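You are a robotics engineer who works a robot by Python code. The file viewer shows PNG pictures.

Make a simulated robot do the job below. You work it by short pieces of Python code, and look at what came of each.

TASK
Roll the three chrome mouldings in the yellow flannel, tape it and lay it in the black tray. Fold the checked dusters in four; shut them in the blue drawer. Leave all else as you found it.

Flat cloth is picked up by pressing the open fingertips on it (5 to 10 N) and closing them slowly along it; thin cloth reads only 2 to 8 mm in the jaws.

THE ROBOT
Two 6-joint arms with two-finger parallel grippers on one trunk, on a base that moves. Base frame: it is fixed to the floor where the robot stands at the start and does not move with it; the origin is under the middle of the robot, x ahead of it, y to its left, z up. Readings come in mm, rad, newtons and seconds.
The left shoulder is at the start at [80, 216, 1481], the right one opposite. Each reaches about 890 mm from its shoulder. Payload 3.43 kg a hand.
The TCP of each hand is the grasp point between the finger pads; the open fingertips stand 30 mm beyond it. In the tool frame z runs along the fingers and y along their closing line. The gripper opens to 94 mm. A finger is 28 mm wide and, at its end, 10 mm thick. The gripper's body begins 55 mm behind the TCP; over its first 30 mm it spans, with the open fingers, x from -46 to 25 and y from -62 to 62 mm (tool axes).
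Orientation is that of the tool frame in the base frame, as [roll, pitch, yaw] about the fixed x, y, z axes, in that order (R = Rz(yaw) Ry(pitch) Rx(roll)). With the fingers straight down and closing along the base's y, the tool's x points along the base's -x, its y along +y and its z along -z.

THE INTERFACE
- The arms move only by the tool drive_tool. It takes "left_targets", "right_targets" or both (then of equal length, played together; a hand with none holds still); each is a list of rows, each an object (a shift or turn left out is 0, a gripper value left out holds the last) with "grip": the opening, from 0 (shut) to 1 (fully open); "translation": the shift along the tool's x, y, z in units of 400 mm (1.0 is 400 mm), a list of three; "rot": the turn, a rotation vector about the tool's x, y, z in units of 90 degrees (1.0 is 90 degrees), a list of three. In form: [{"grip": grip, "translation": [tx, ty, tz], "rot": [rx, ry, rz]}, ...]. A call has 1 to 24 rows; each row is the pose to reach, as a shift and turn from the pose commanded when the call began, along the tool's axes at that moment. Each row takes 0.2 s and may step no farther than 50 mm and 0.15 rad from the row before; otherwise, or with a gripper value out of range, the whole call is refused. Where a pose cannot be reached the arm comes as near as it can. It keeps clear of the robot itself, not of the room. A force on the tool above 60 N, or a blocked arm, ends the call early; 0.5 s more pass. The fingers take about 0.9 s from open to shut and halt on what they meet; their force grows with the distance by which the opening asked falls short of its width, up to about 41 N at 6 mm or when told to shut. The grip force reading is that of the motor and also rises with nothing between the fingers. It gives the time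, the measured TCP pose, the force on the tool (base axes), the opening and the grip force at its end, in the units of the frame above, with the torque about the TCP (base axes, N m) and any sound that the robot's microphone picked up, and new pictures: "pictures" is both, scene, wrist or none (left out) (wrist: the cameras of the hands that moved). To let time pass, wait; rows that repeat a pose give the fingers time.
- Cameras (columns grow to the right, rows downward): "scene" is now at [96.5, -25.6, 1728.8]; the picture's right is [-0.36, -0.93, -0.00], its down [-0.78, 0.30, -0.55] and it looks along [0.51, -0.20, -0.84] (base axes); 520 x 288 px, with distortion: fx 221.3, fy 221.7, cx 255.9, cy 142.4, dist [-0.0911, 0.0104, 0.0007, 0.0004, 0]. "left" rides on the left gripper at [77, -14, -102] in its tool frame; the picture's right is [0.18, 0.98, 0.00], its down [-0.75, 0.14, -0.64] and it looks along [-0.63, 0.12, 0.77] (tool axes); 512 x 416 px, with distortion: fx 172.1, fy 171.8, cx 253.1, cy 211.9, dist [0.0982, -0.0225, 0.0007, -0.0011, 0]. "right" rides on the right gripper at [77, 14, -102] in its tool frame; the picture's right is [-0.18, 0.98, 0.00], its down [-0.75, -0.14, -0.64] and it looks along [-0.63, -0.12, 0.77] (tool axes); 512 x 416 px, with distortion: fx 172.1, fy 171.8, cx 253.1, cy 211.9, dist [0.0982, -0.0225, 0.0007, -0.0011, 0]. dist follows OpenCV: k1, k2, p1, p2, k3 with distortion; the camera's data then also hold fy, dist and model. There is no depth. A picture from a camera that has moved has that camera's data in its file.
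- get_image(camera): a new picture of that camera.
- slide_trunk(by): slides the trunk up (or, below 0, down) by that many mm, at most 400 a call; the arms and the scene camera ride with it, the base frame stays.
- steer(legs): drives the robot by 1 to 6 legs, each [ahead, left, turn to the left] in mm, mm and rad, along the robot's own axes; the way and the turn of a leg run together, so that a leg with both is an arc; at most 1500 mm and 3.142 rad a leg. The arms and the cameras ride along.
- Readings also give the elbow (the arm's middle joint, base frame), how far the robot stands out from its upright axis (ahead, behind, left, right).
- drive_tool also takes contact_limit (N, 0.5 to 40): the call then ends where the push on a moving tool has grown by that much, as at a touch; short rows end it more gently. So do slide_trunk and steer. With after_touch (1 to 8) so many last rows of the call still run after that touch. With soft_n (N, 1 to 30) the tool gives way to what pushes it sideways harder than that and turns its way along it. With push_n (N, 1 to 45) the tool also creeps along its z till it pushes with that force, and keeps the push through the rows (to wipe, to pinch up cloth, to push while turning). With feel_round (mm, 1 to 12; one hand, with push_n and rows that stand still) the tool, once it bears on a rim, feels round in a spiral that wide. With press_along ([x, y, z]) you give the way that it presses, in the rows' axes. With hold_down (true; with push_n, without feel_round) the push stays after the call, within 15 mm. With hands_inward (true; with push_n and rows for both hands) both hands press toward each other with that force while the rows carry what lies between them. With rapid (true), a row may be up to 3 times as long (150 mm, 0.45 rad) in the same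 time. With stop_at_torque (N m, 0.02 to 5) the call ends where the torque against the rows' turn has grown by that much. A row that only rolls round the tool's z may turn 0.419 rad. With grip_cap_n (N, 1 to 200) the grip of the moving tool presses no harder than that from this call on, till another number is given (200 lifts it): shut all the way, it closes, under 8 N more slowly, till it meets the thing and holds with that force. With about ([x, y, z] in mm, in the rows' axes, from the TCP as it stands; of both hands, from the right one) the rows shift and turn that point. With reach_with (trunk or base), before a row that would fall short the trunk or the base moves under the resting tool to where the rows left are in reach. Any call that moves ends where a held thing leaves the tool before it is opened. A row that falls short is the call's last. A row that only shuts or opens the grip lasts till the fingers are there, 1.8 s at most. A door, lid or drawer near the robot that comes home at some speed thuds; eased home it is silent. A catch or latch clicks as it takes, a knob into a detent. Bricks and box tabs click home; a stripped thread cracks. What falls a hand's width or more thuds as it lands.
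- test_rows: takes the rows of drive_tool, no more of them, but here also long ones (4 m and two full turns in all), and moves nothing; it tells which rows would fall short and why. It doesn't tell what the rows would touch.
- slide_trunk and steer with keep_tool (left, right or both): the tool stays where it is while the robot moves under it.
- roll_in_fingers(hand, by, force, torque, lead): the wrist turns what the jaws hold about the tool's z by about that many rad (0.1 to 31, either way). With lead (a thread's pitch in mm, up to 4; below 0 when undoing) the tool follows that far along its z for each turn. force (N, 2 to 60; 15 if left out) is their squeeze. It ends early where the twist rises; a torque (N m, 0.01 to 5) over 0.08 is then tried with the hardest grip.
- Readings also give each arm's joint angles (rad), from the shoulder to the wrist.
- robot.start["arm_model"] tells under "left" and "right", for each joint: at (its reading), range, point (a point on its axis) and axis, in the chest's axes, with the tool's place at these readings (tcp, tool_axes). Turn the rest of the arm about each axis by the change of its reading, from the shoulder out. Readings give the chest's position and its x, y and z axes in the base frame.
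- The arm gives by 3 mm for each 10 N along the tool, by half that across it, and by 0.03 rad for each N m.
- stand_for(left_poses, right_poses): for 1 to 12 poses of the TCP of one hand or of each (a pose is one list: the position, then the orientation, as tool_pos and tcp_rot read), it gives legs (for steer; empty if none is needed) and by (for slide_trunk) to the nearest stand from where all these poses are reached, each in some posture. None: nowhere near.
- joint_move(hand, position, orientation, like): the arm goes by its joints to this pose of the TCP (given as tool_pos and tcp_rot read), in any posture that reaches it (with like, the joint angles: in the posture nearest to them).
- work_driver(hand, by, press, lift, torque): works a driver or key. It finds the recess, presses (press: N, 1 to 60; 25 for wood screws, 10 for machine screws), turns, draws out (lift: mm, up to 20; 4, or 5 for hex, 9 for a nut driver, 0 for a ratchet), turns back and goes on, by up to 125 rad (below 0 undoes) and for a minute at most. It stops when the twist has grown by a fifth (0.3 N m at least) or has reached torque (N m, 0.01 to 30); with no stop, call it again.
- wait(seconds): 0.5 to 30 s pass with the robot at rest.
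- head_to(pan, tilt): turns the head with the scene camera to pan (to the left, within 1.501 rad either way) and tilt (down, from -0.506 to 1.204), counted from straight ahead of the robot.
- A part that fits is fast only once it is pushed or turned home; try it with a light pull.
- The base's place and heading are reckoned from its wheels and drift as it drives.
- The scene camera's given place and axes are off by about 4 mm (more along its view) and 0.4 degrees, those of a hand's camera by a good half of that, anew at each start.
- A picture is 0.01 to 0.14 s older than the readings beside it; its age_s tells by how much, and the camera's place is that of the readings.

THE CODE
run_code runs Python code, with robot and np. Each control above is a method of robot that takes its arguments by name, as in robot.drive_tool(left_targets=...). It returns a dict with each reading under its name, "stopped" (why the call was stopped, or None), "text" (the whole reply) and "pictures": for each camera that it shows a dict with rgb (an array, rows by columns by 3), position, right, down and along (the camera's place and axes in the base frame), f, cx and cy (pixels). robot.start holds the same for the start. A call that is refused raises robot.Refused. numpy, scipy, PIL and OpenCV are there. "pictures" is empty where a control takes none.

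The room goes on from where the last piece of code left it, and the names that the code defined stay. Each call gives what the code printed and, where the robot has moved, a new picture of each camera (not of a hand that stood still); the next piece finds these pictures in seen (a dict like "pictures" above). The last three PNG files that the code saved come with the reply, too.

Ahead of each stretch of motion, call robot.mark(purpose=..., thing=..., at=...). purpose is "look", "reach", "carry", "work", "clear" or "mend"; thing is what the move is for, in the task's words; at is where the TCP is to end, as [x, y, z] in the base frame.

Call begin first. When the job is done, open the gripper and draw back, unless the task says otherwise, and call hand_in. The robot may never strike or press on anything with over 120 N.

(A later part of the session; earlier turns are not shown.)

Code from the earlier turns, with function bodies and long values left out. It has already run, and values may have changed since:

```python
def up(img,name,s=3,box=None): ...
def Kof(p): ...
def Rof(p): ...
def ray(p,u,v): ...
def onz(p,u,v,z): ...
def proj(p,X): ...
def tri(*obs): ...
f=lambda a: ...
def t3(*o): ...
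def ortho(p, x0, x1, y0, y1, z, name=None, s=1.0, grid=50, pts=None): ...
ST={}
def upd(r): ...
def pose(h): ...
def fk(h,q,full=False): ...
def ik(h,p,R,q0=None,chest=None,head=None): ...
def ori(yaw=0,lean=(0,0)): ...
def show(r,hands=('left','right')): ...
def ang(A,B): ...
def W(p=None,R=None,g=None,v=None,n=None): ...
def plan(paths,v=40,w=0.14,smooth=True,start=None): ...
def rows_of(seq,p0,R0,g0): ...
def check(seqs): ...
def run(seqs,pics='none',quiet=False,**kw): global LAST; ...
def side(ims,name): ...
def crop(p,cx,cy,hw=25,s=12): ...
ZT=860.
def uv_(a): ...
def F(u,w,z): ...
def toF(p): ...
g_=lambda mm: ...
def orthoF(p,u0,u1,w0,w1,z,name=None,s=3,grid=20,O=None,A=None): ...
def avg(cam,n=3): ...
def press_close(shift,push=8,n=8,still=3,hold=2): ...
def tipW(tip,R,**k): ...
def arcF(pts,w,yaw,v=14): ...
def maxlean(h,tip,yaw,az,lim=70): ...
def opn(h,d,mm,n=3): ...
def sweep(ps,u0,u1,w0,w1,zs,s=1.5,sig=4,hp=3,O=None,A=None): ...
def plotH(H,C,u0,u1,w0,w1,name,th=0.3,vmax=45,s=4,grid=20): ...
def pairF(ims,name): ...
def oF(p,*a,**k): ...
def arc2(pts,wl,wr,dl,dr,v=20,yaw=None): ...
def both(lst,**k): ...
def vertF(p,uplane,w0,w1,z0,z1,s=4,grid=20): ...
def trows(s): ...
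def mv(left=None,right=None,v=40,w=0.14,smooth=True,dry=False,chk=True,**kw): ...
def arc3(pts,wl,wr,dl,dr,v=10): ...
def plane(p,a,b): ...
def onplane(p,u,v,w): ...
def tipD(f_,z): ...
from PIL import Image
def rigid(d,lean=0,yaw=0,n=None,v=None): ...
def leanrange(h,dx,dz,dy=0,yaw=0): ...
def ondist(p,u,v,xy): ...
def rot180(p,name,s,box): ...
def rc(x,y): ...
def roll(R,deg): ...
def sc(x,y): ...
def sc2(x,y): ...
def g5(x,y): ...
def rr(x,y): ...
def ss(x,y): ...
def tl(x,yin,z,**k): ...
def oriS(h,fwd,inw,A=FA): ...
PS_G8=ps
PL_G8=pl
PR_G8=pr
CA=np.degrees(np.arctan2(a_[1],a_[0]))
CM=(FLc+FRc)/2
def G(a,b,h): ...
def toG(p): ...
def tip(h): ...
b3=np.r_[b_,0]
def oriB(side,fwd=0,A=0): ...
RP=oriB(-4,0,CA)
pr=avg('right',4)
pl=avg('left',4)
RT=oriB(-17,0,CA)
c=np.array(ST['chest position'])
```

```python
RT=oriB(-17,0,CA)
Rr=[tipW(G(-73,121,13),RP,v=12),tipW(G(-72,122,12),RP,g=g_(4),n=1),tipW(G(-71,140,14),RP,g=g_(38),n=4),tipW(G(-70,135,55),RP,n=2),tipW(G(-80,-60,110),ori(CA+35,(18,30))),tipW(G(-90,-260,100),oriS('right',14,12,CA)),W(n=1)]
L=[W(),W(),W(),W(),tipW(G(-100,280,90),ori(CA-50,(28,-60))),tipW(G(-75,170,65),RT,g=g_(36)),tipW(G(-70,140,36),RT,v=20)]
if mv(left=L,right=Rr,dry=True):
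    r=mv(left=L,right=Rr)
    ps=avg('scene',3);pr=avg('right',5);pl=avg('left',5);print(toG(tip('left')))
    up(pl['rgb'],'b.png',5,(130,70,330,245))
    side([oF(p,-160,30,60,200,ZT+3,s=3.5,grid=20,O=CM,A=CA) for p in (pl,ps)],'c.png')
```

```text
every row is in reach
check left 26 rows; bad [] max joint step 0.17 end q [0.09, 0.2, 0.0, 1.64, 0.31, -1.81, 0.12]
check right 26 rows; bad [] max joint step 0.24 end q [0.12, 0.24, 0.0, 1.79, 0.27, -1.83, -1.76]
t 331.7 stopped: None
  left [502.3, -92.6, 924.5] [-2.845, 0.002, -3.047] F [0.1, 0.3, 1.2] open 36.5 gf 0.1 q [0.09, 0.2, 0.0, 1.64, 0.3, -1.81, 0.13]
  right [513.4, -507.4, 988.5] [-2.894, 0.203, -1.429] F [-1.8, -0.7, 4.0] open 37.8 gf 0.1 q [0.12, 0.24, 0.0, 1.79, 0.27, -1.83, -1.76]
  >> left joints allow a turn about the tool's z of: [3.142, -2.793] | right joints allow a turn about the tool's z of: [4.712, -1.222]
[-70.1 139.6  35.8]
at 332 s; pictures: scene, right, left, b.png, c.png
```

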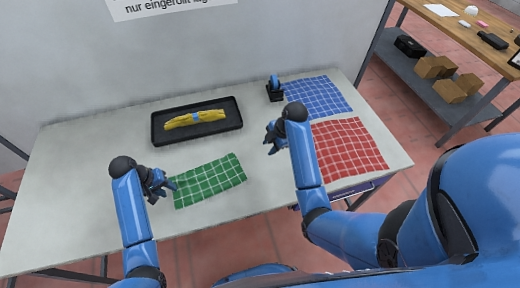

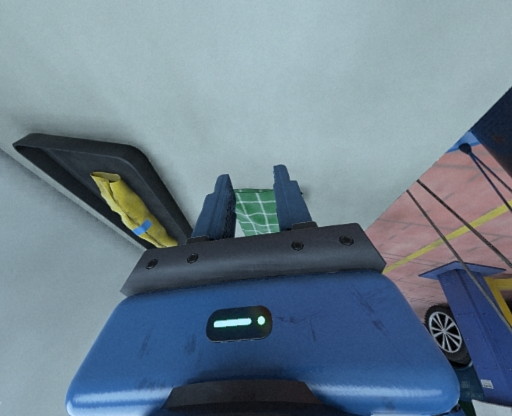

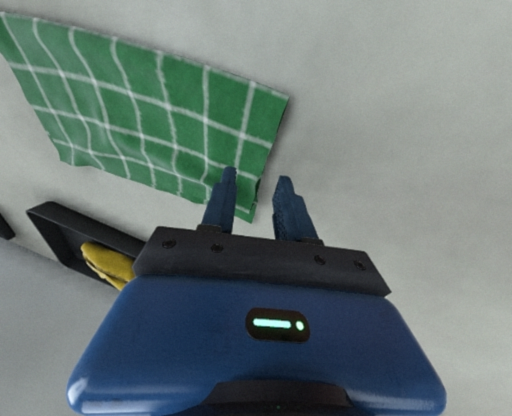

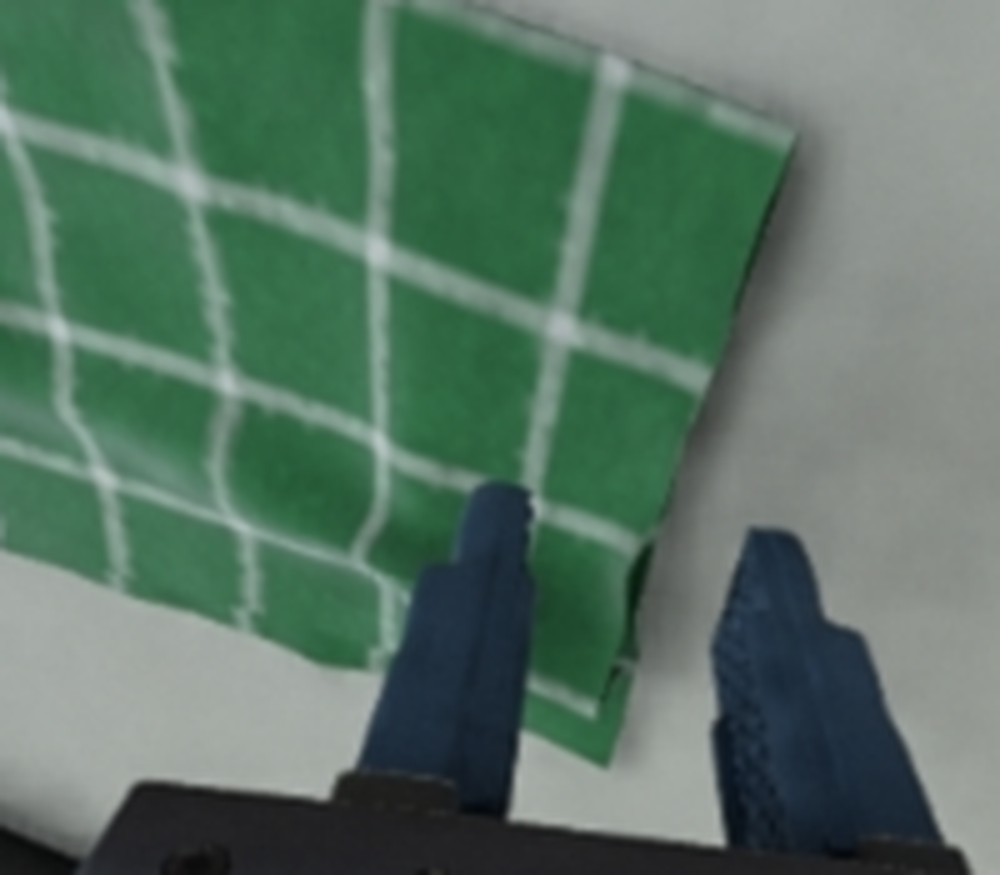

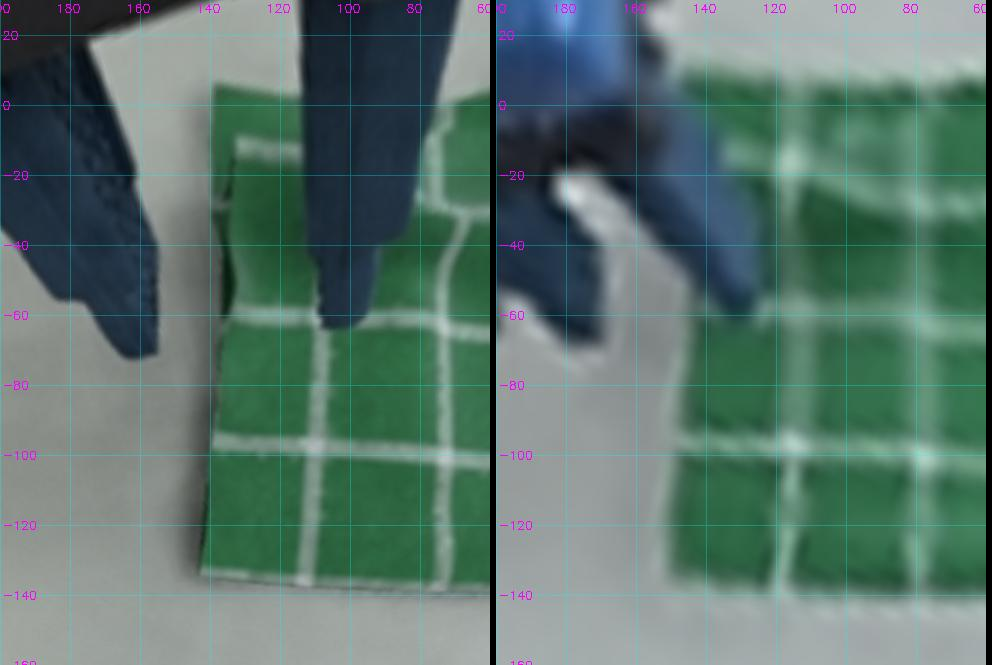

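```python
def scoop(h,out,gap=36,tilt=17,push=7,gmid=18):
    """out: horizontal unit vector from the cloth to the outer finger. The inner finger keeps its place, the outer stays on the bench."""
    p,R=pose(h);c,s=np.cos(np.radians(tilt)),np.sin(np.radians(tilt));d=(gap-gmid)/2
    p1=p-out*d*c+[0,0,-d*s];p2=p1-out*gmid/2*c+[0,0,gmid/2*s*.8]
    return run(plan({h:[W(p,n=3),W(p1,g=g_(gmid),n=5),W(p2,g=0,n=5),W(n=2)]},smooth=False),push_n=push)
r=mv(left=[tipW(G(-70,129,10),RT,g=g_(36),v=14)],quiet=True)
r=scoop('left',b3)
pr=avg('right',4);pl=avg('left',4);print(toG(tip('left')))
up(pl['rgb'],'b.png',5,(130,70,330,245))
```

```text
t 335.8 stopped: None
  left [505.2, -122.1, 894.4] [-2.838, 0.0, -3.056] F [0.3, 1.1, 6.2] open 2.9 gf 5.8 q [0.03, 0.2, 0.0, 1.54, 0.3, -1.7, 0.15]
  >> left joints allow a turn about the tool's z of: [3.142, -2.793]
[-69.9 109.8   5.8]
at 336 s; pictures: scene, left, b.png
```

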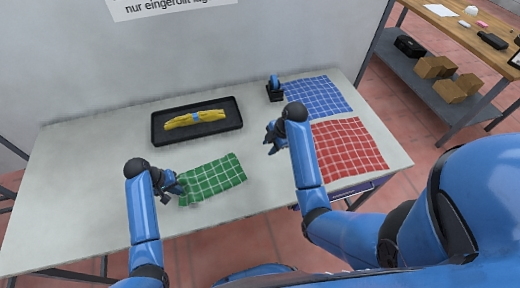

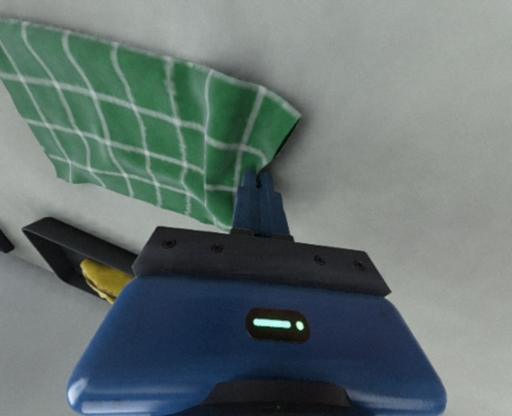

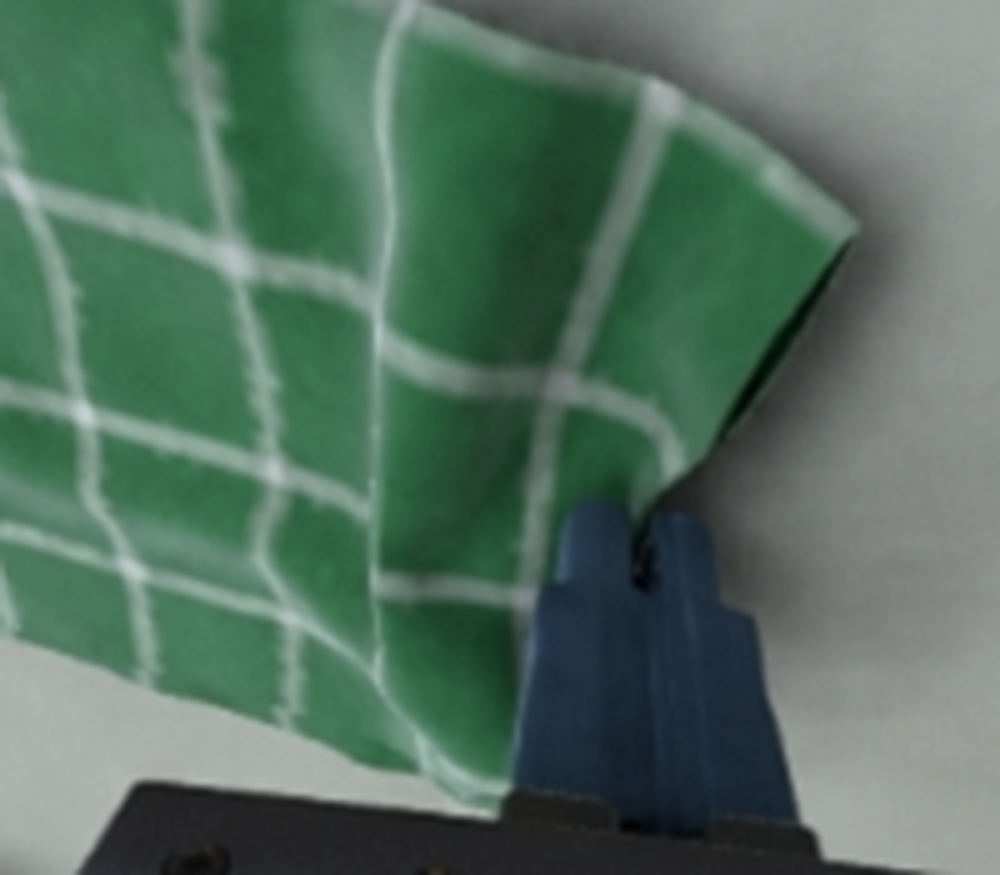

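```python
robot.mark(purpose='work',thing='green checked duster: second fold',at=[float(x) for x in G(-70,-128,44)])
r=mv(left=[tipW(G(-70,116,25),RT,v=12),tipW(G(-70,108,62),oriB(-14,8,CA),v=18)])
ps=avg('scene',4);pr=avg('right',4);pl=avg('left',4);print(toG(tip('left')))
up(pl['rgb'],'b.png',5,(130,70,330,245));up(ps['rgb'],'a.png',10,(140,140,260,225))
```

```text
t 337.3 stopped: None
  left [500.6, -125.2, 949.8] [-2.901, 0.134, -3.051] F [0.3, -0.4, 0.0] open 2.9 gf 5.1 q [-0.02, 0.14, 0.0, 1.8, 0.22, -1.76, 0.2]
  >> left joints allow a turn about the tool's z of: [3.142, -2.793]
[-70.9 108.9  60.9]
at 337 s; pictures: scene, left, b.png, a.png
```

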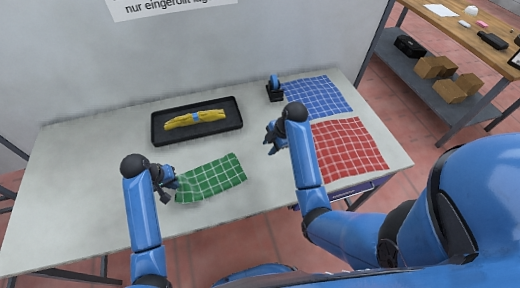

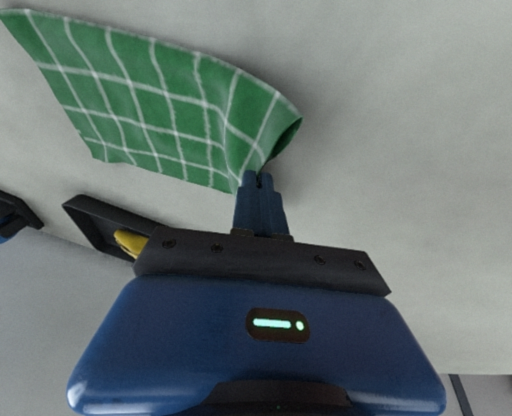

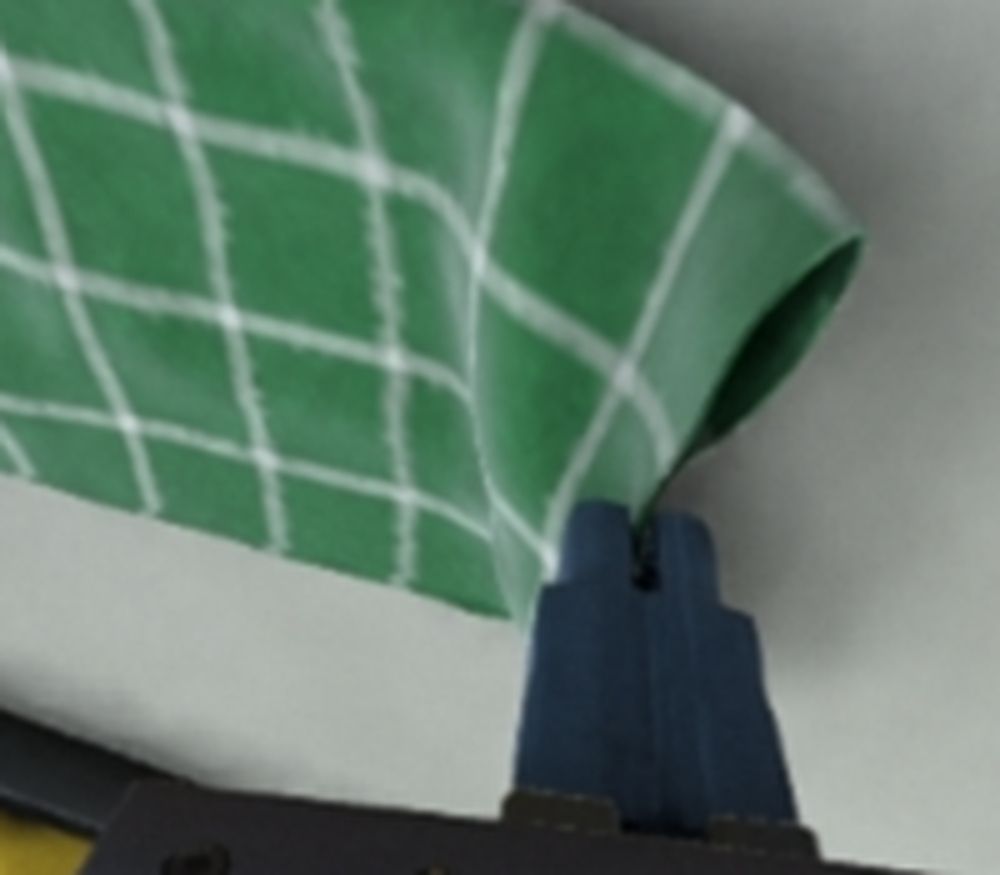

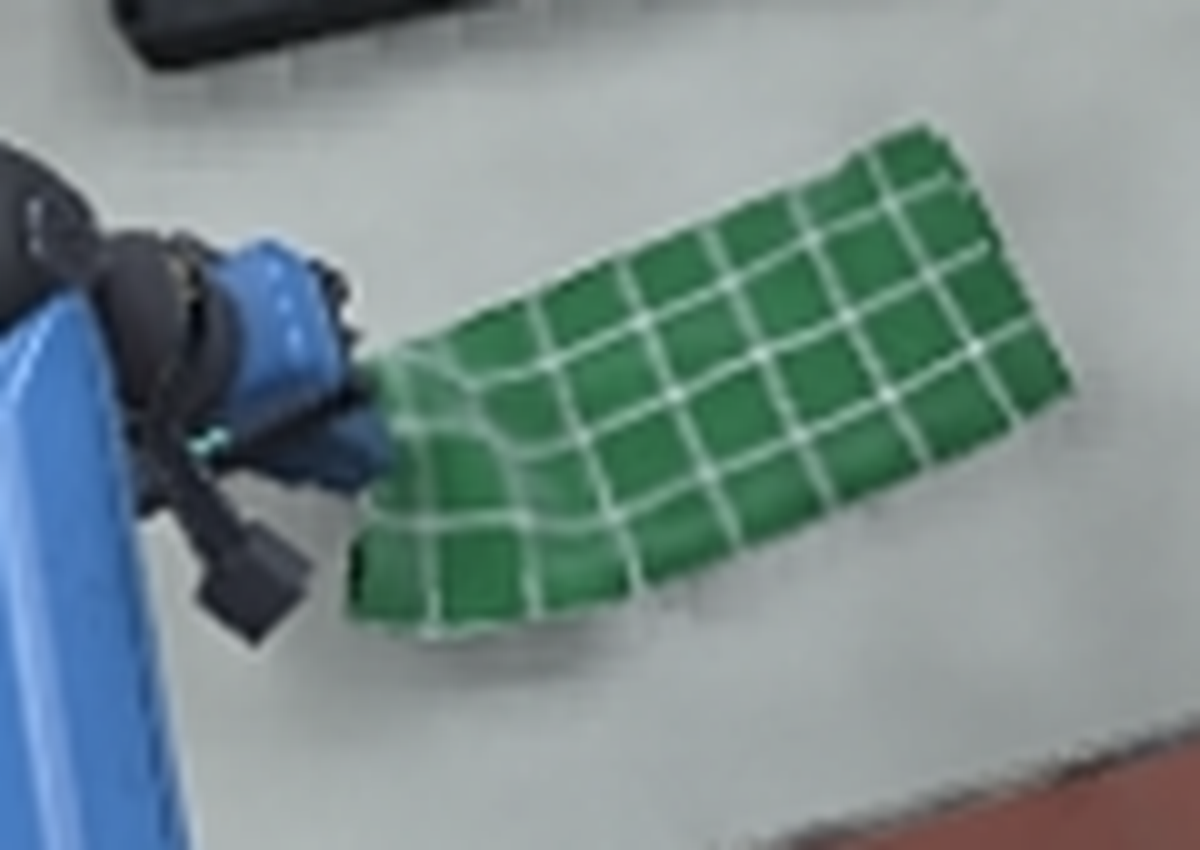

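```python
P=[(-70,60,104,-4,18),(-69,0,120,6,18),(-68,-62,100,13,12),(-67,-108,60,14,5),(-66,-126,36,13,2)]
L=[tipW(G(a,b,h),oriB(sd,fw,CA)) for a,b,h,sd,fw in P]
if mv(left=L,dry=True,v=22):
    r=mv(left=L,v=22)
    ps=avg('scene',4);pr=avg('right',4);pl=avg('left',4);print(toG(tip('left')))
    up(pl['rgb'],'b.png',5,(160,50,400,245));up(ps['rgb'],'a.png',10,(170,120,290,215));up(pr['rgb'],'c.png',8,(190,150,330,245))
```

```text
every row is in reach
check left 17 rows; bad [] max joint step 0.15 end q [-0.63, 0.73, 0.0, 0.8, -0.19, -1.66, 0.77]
t 341.1 stopped: None
  left [531.2, -372.8, 925.8] [2.918, 0.038, -3.049] F [0.5, 1.8, -0.5] open 2.9 gf 4.8 q [-0.63, 0.72, 0.0, 0.82, -0.19, -1.67, 0.77]
  >> left joints allow a turn about the tool's z of: [3.665, -2.094]
[ -65.3 -126.6   36.6]
at 341 s; pictures: scene, left, b.png, a.png, c.png
```

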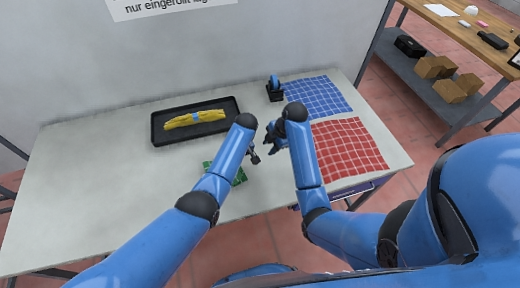

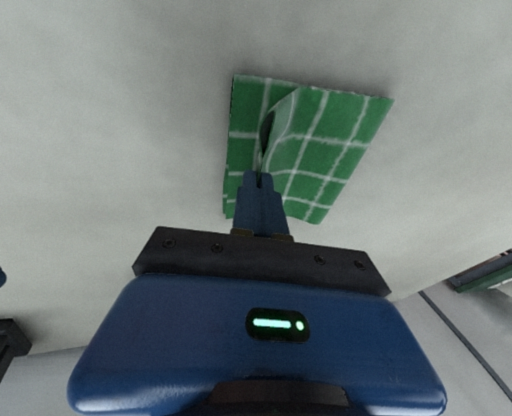

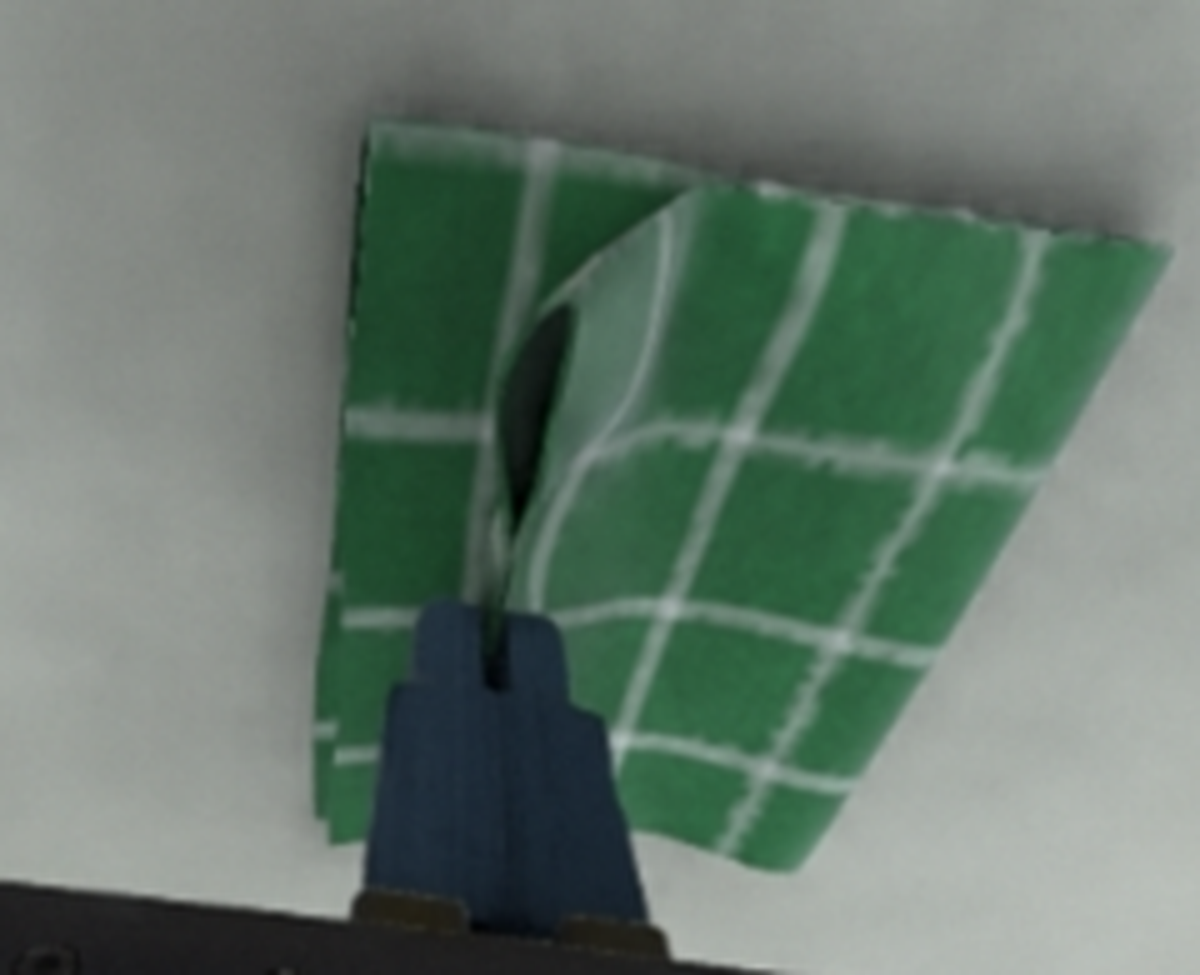

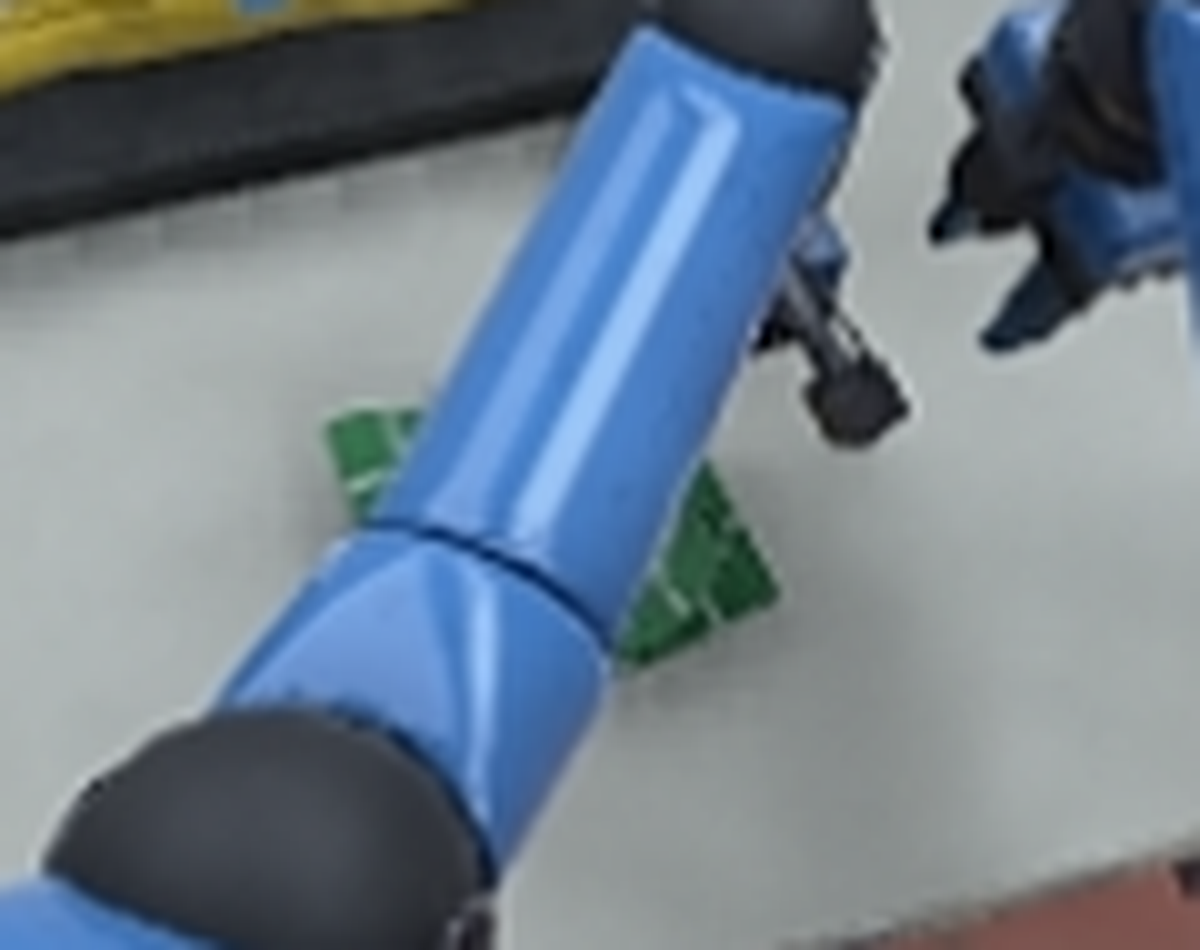

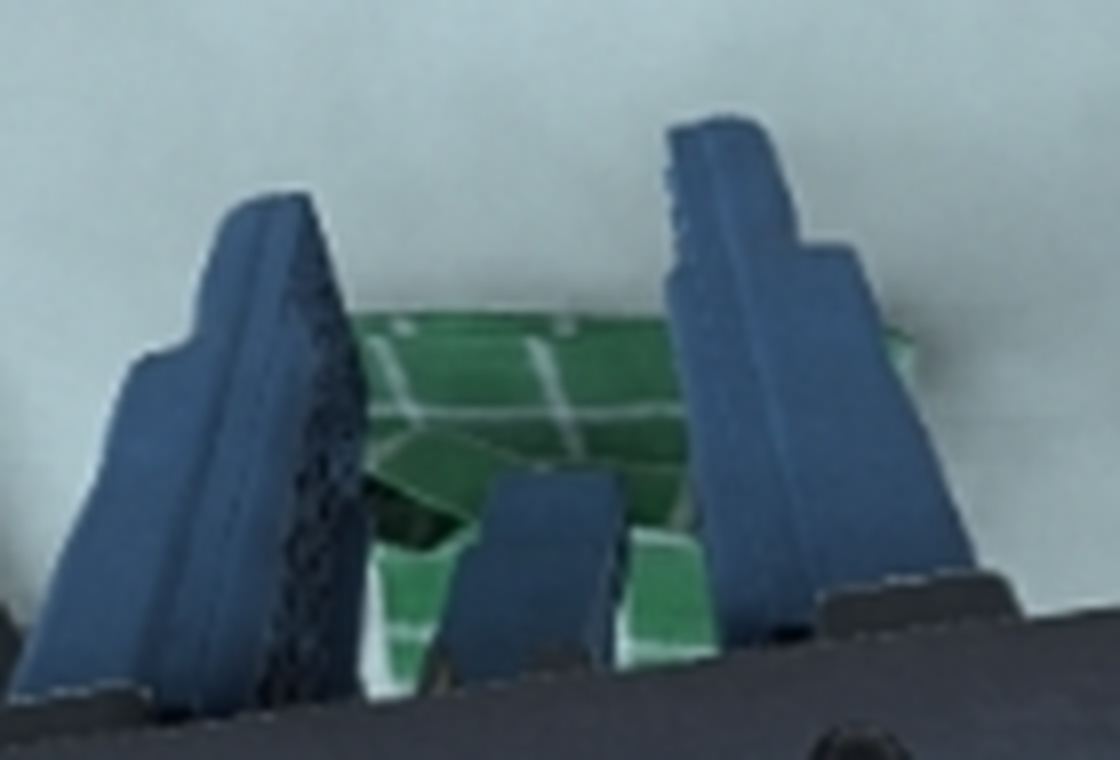

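```python
side([oF(pl,-170,40,-180,40,ZT+h,s=3.2,grid=20,O=CM,A=CA) for h in (6,18)],'c.png')
```

```text
at 341 s; pictures: c.png
```

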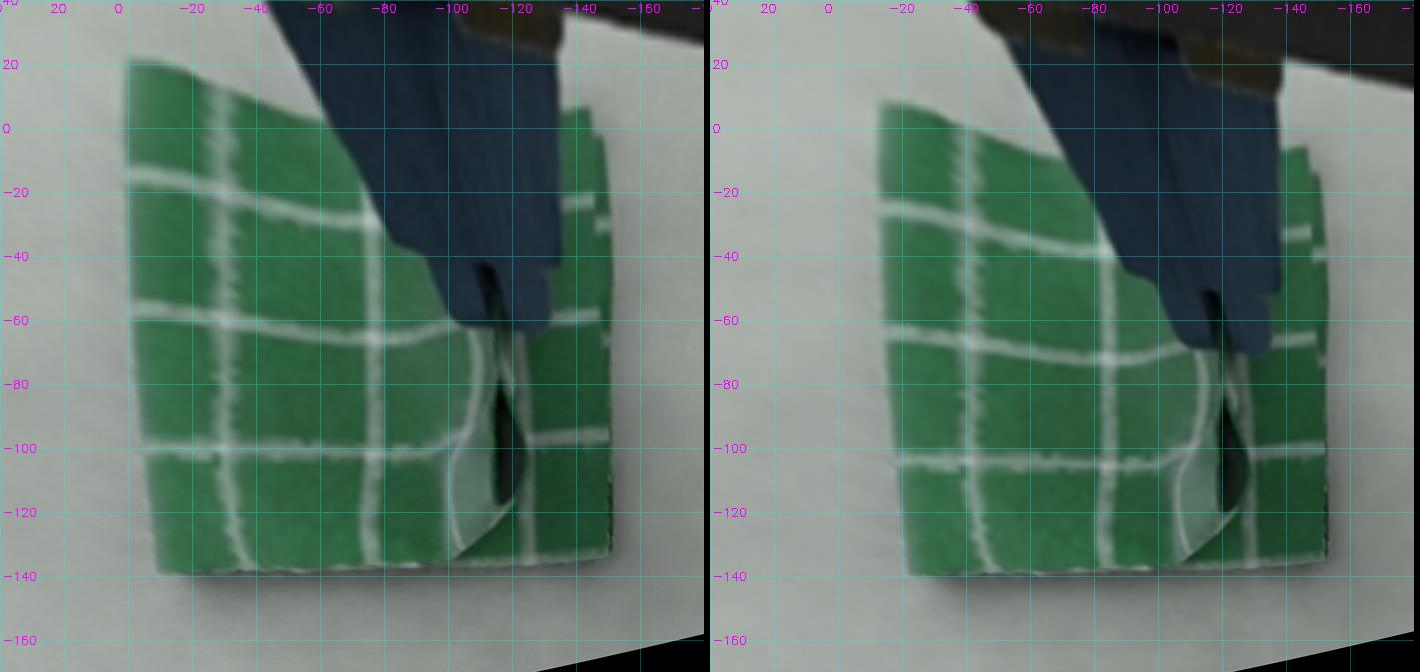

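```python
RE=oriB(12,2,CA)
robot.mark(purpose='clear',thing='green checked duster',at=[float(x) for x in G(-95,-120,130)])
L=[tipW(G(-66,-138,22),RE,v=10),tipW(G(-66,-140,21),RE,g=g_(5),n=1),tipW(G(-66,-160,25),RE,g=g_(32),n=4),tipW(G(-68,-158,60),oriB(10,4,CA),n=2),tipW(G(-80,-110,105),oriB(2,14,CA),n=3)]
if mv(left=L,dry=True,v=22):
    r=mv(left=L,v=22)
    ps=avg('scene',4);pr=avg('right',4);pl=avg('left',5);print(toG(tip('left')))
    up(pl['rgb'],'b.png',6,(160,70,360,245));up(pr['rgb'],'a.png',8,(190,150,330,245))
    side([oF(pl,-170,40,-180,40,ZT+h,s=3.2,grid=20,O=CM,A=CA) for h in (12,)],'c.png')
```

```text
every row is in reach
check left 13 rows; bad [] max joint step 0.23 end q [-0.63, 0.44, 0.0, 1.51, -0.2, -1.8, 0.71]
t 344.3 stopped: None
  left [508.0, -352.7, 993.8] [3.107, 0.244, -3.053] F [0.4, -1.1, 1.0] open 31.7 gf 0.1 q [-0.63, 0.44, 0.0, 1.51, -0.2, -1.8, 0.71]
  >> left joints allow a turn about the tool's z of: [3.665, -2.269]
[ -80.5 -110.1  104.7]
at 344 s; pictures: scene, left, b.png, a.png, c.png
```

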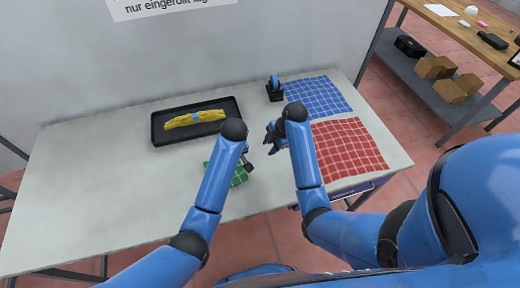

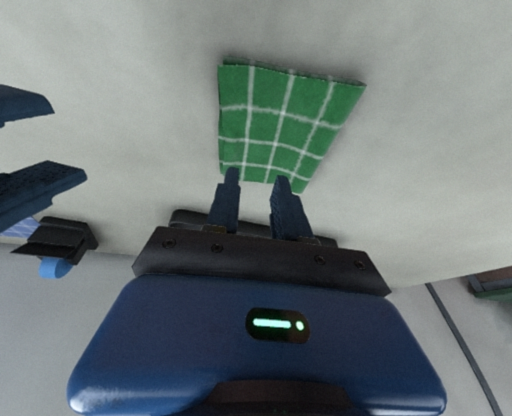

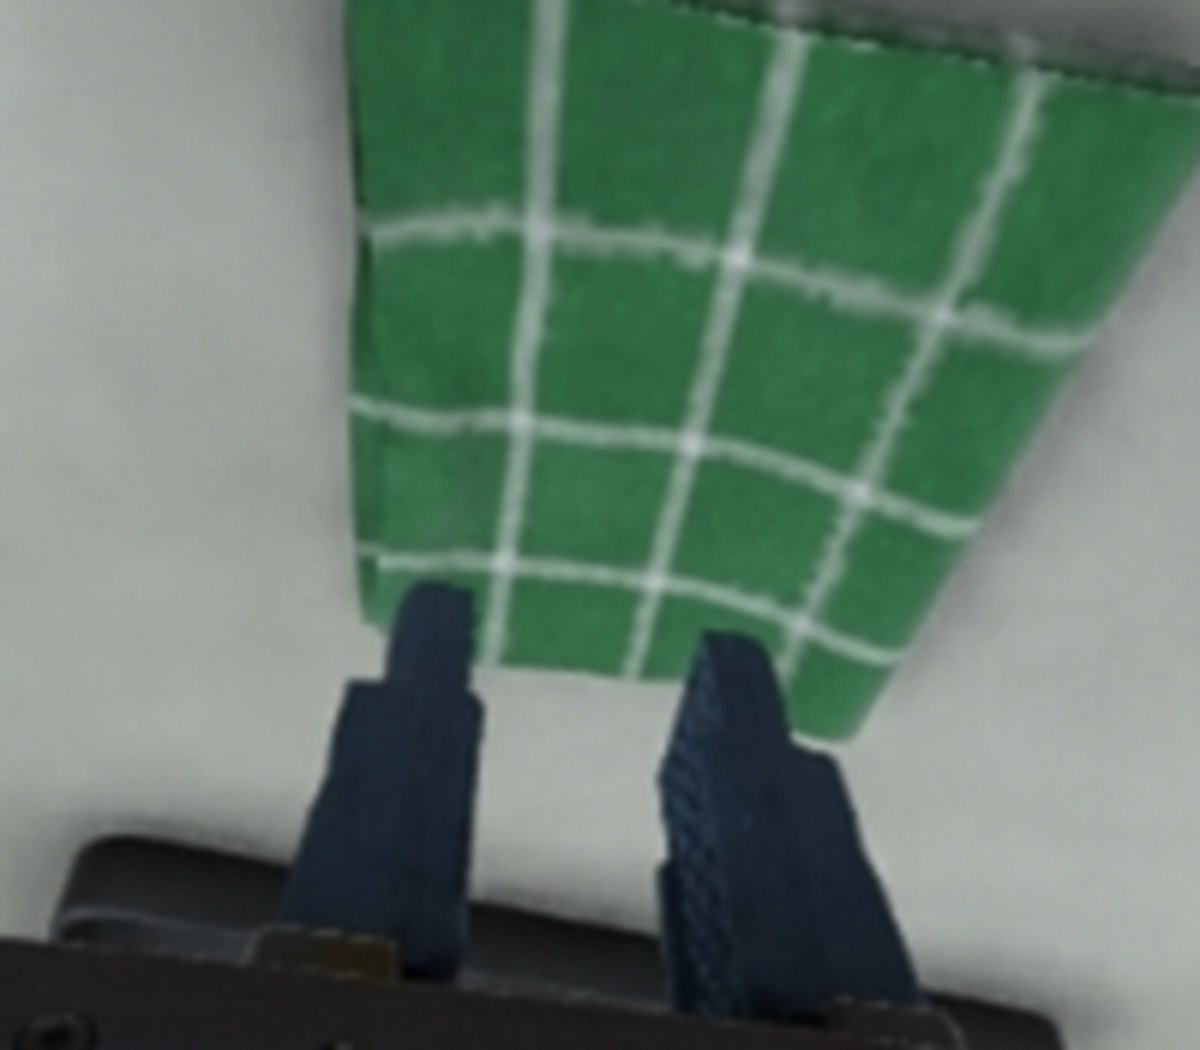

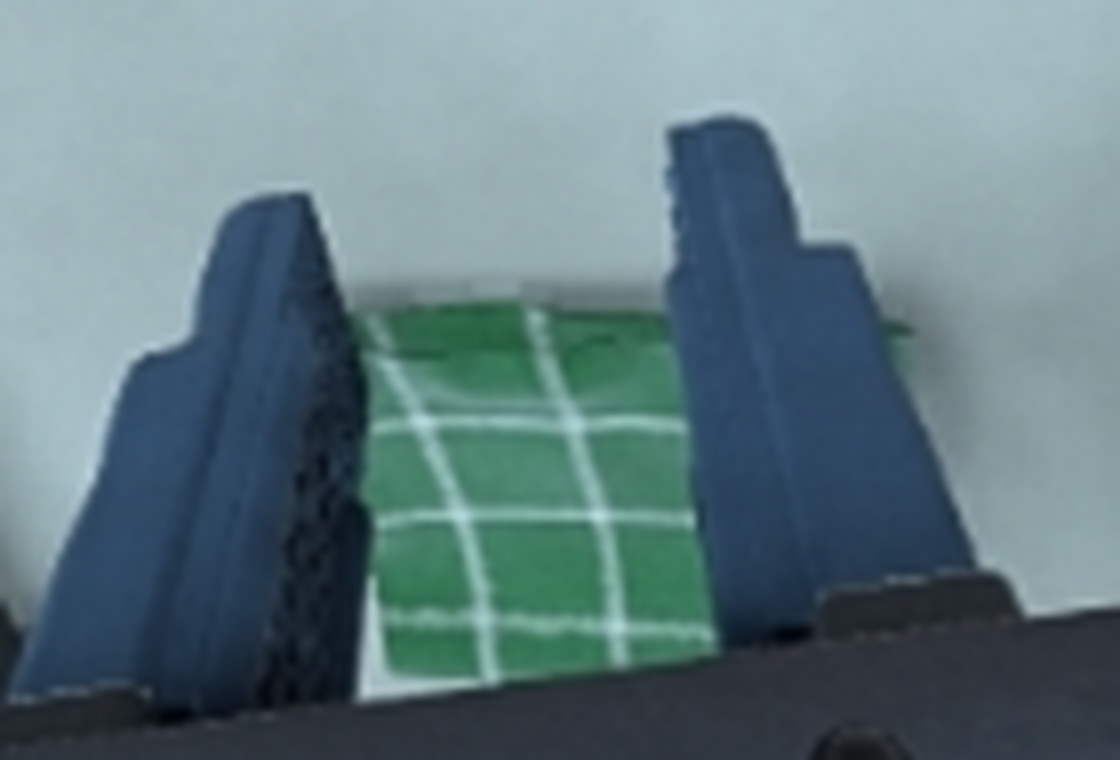

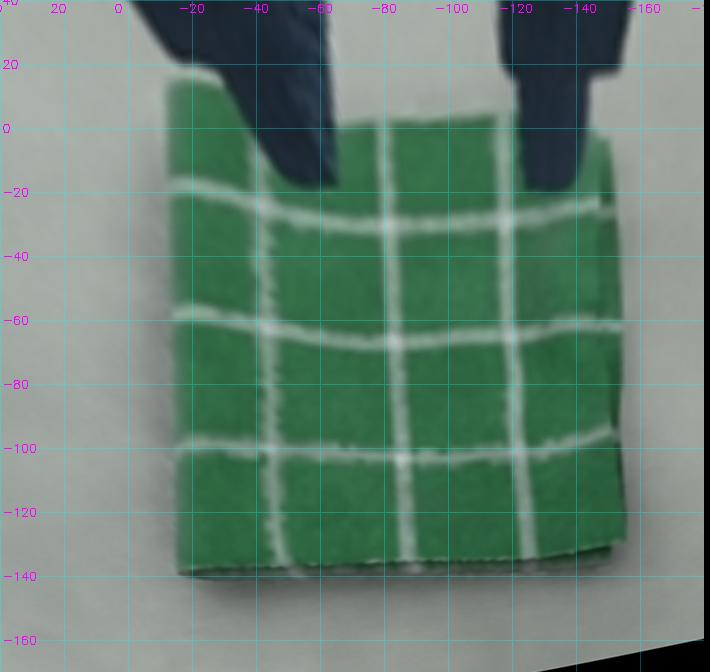

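```python
GSQ=dict(CM=CM.copy(),CA=CA,a=(-139,5),b=(-154,-13))
ps=avg('scene',6)
up(PS_G8['rgb'],'a.png',6,(270,150,430,260))
side([oF(PL_G8,-500,200,-500,500,250,s=.8,grid=100,O=(0,-261),A=0),oF(PR_G8,-500,200,-500,500,250,s=.8,grid=100,O=(0,-261),A=0)],'b.png')
ortho(PS_G8,0,900,-1400,-500,0,'c.png',1,100)
print(ST['stands out'],ST['robot x, y, heading']);print(robot.start['text'][:1500])
```

```text
[580.0, 390.0, 380.0, 380.0] [-23.5, -261.3, -0.051]
time: 0.0
left_tool_pos: [509.1, -28.3, 1065.9]
left_tcp_rot: [3.142, -0.002, 3.141]
left_contact_force: [0.0, 0.0, 0.0]
left_wrist_torque: [0.0, 0.0, 0.0]
left_opening: 94.1
left_grasp_force: 0.0
left_joint angles: [-0.517, 0.449, 0.0, 1.562, 0.0, -2.011, 0.517]
left_elbow: [245.0, 122.0, 1170.0]
right_tool_pos: [265.8, -695.1, 999.4]
right_tcp_rot: [-3.142, 0.0, 3.142]
right_contact_force: [0.0, 0.0, 0.0]
right_wrist_torque: [0.0, 0.0, 0.0]
right_opening: 94.1
right_grasp_force: 0.1
right_joint angles: [1.201, 0.466, 0.0, 1.319, 0.0, -1.784, -1.201]
right_elbow: [151.0, -398.0, 1173.0]
trunk travel left (down, up): [-812.0, 28.0]
robot x, y, heading: [-1.6, -2.3, -0.002]
stands out: [560.0, 330.0, 310.0, 760.0]
chest position: [0.3, -0.2, 1480.5]
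chest axes: [[1.0, 0.0, -0.0002], [0.0, 1.0, 0.0002], [0.0002, -0.0002, 1.0]]
head pan, tilt: [-0.367, 0.993]
at 344 s; pictures: a.png, b.png, c.png
```

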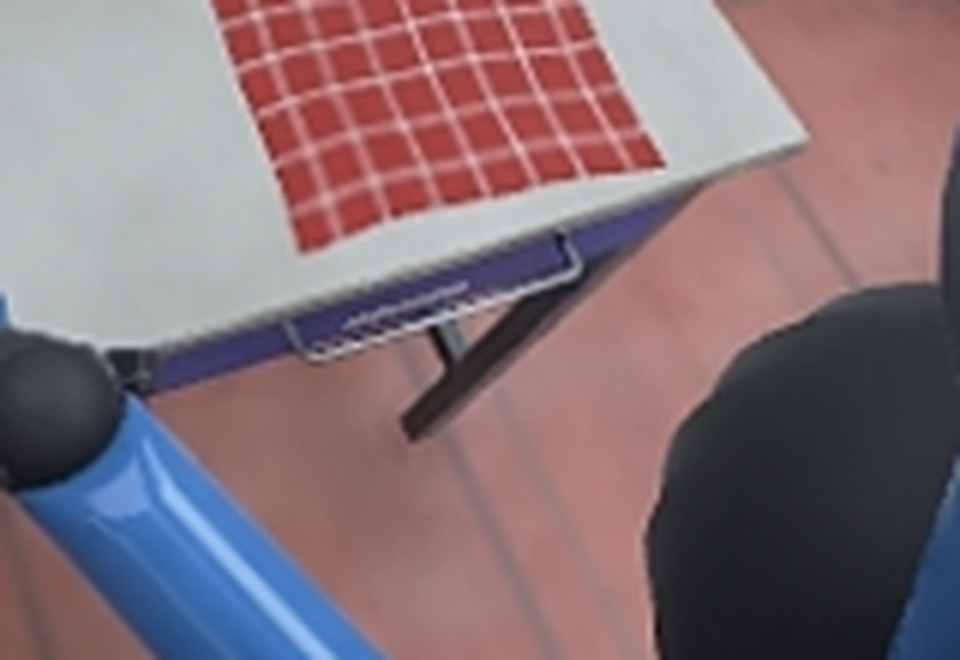

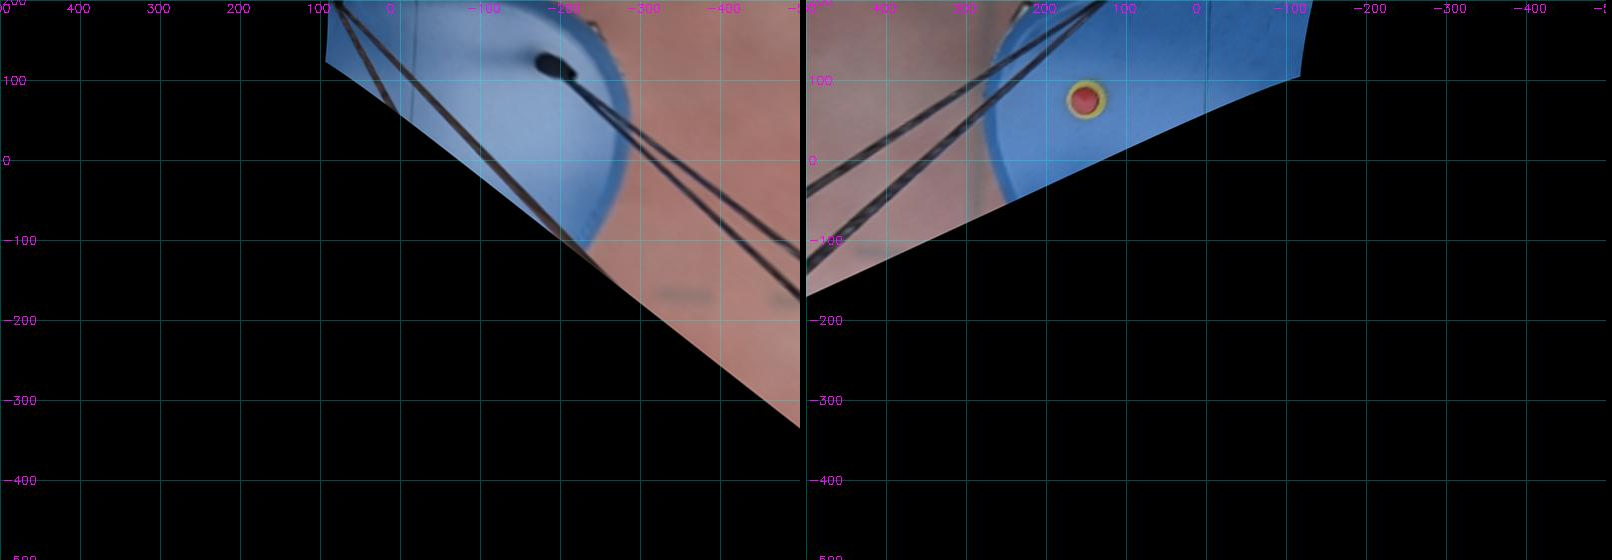

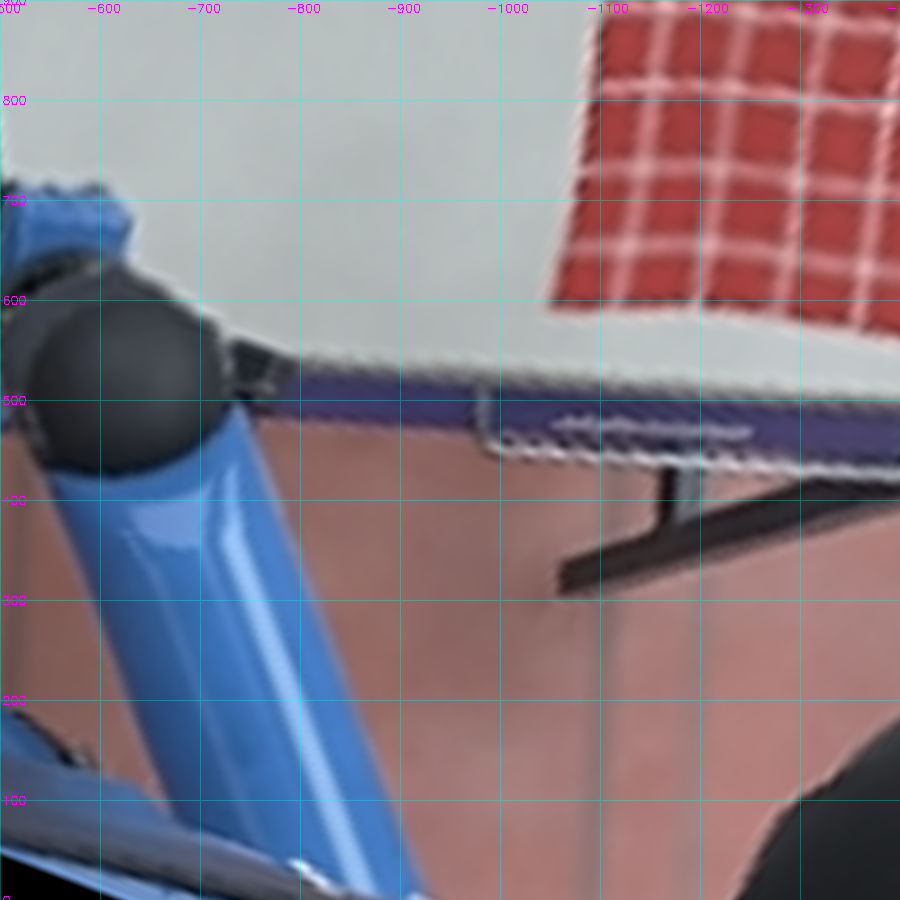

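```python
side([oF(PL_G8,-150,400,-400,400,250,s=1,grid=50,O=(-24,-261),A=-2.9),oF(PR_G8,-150,400,-400,400,250,s=1,grid=50,O=(-24,-261),A=-2.9)],'b.png')
ortho(ps,280,1020,-1150,-600,ZT+2,'c.png',1.4,50)
for bx,by,cz in ((40,-790,1400),(60,-790,1420),(60,-790,1400)):
    o=[]
    for h,t,fw in (('left',(630,-740,863),0),('right',(597,-1005,863),0),('left',(685,-742,863),0),('right',(670,-1010,863),0),('left',(355,-697,872),25),('right',(328,-965,872),25),('left',(490,-720,975),20),('left',(420,-730,960),20),('right',(400,-1000,960),20)):
        R=oriS(h,fw,0,-6);q,e=ik(h,np.array(t)-30*R[:,2],R,q0=[0,.3,0,1.4,0,-1.4,-1.5],chest=[bx,by,cz],head=-.07);o.append((e,float(q[3])))
    print(bx,by,cz,o)
```

```text
40 -790 1400 [(0.0, 1.21), (0.0, 1.35), (0.0, 0.87), (0.0, 0.93), (0.0, 2.28), (0.0, 2.31), (0.0, 2.23), (0.0, 2.35), (0.0, 2.43)]
60 -790 1420 [(0.0, 1.25), (0.0, 1.38), (0.0, 0.93), (0.0, 0.99), (0.0, 2.24), (0.0, 2.27), (0.0, 2.24), (0.0, 2.35), (0.0, 2.43)]
60 -790 1400 [(0.0, 1.31), (0.0, 1.44), (0.0, 1.01), (0.0, 1.07), (0.0, 2.3), (0.0, 2.34), (0.0, 2.28), (0.0, 2.39), (0.0, 2.48)]
at 344 s; pictures: b.png, c.png
```

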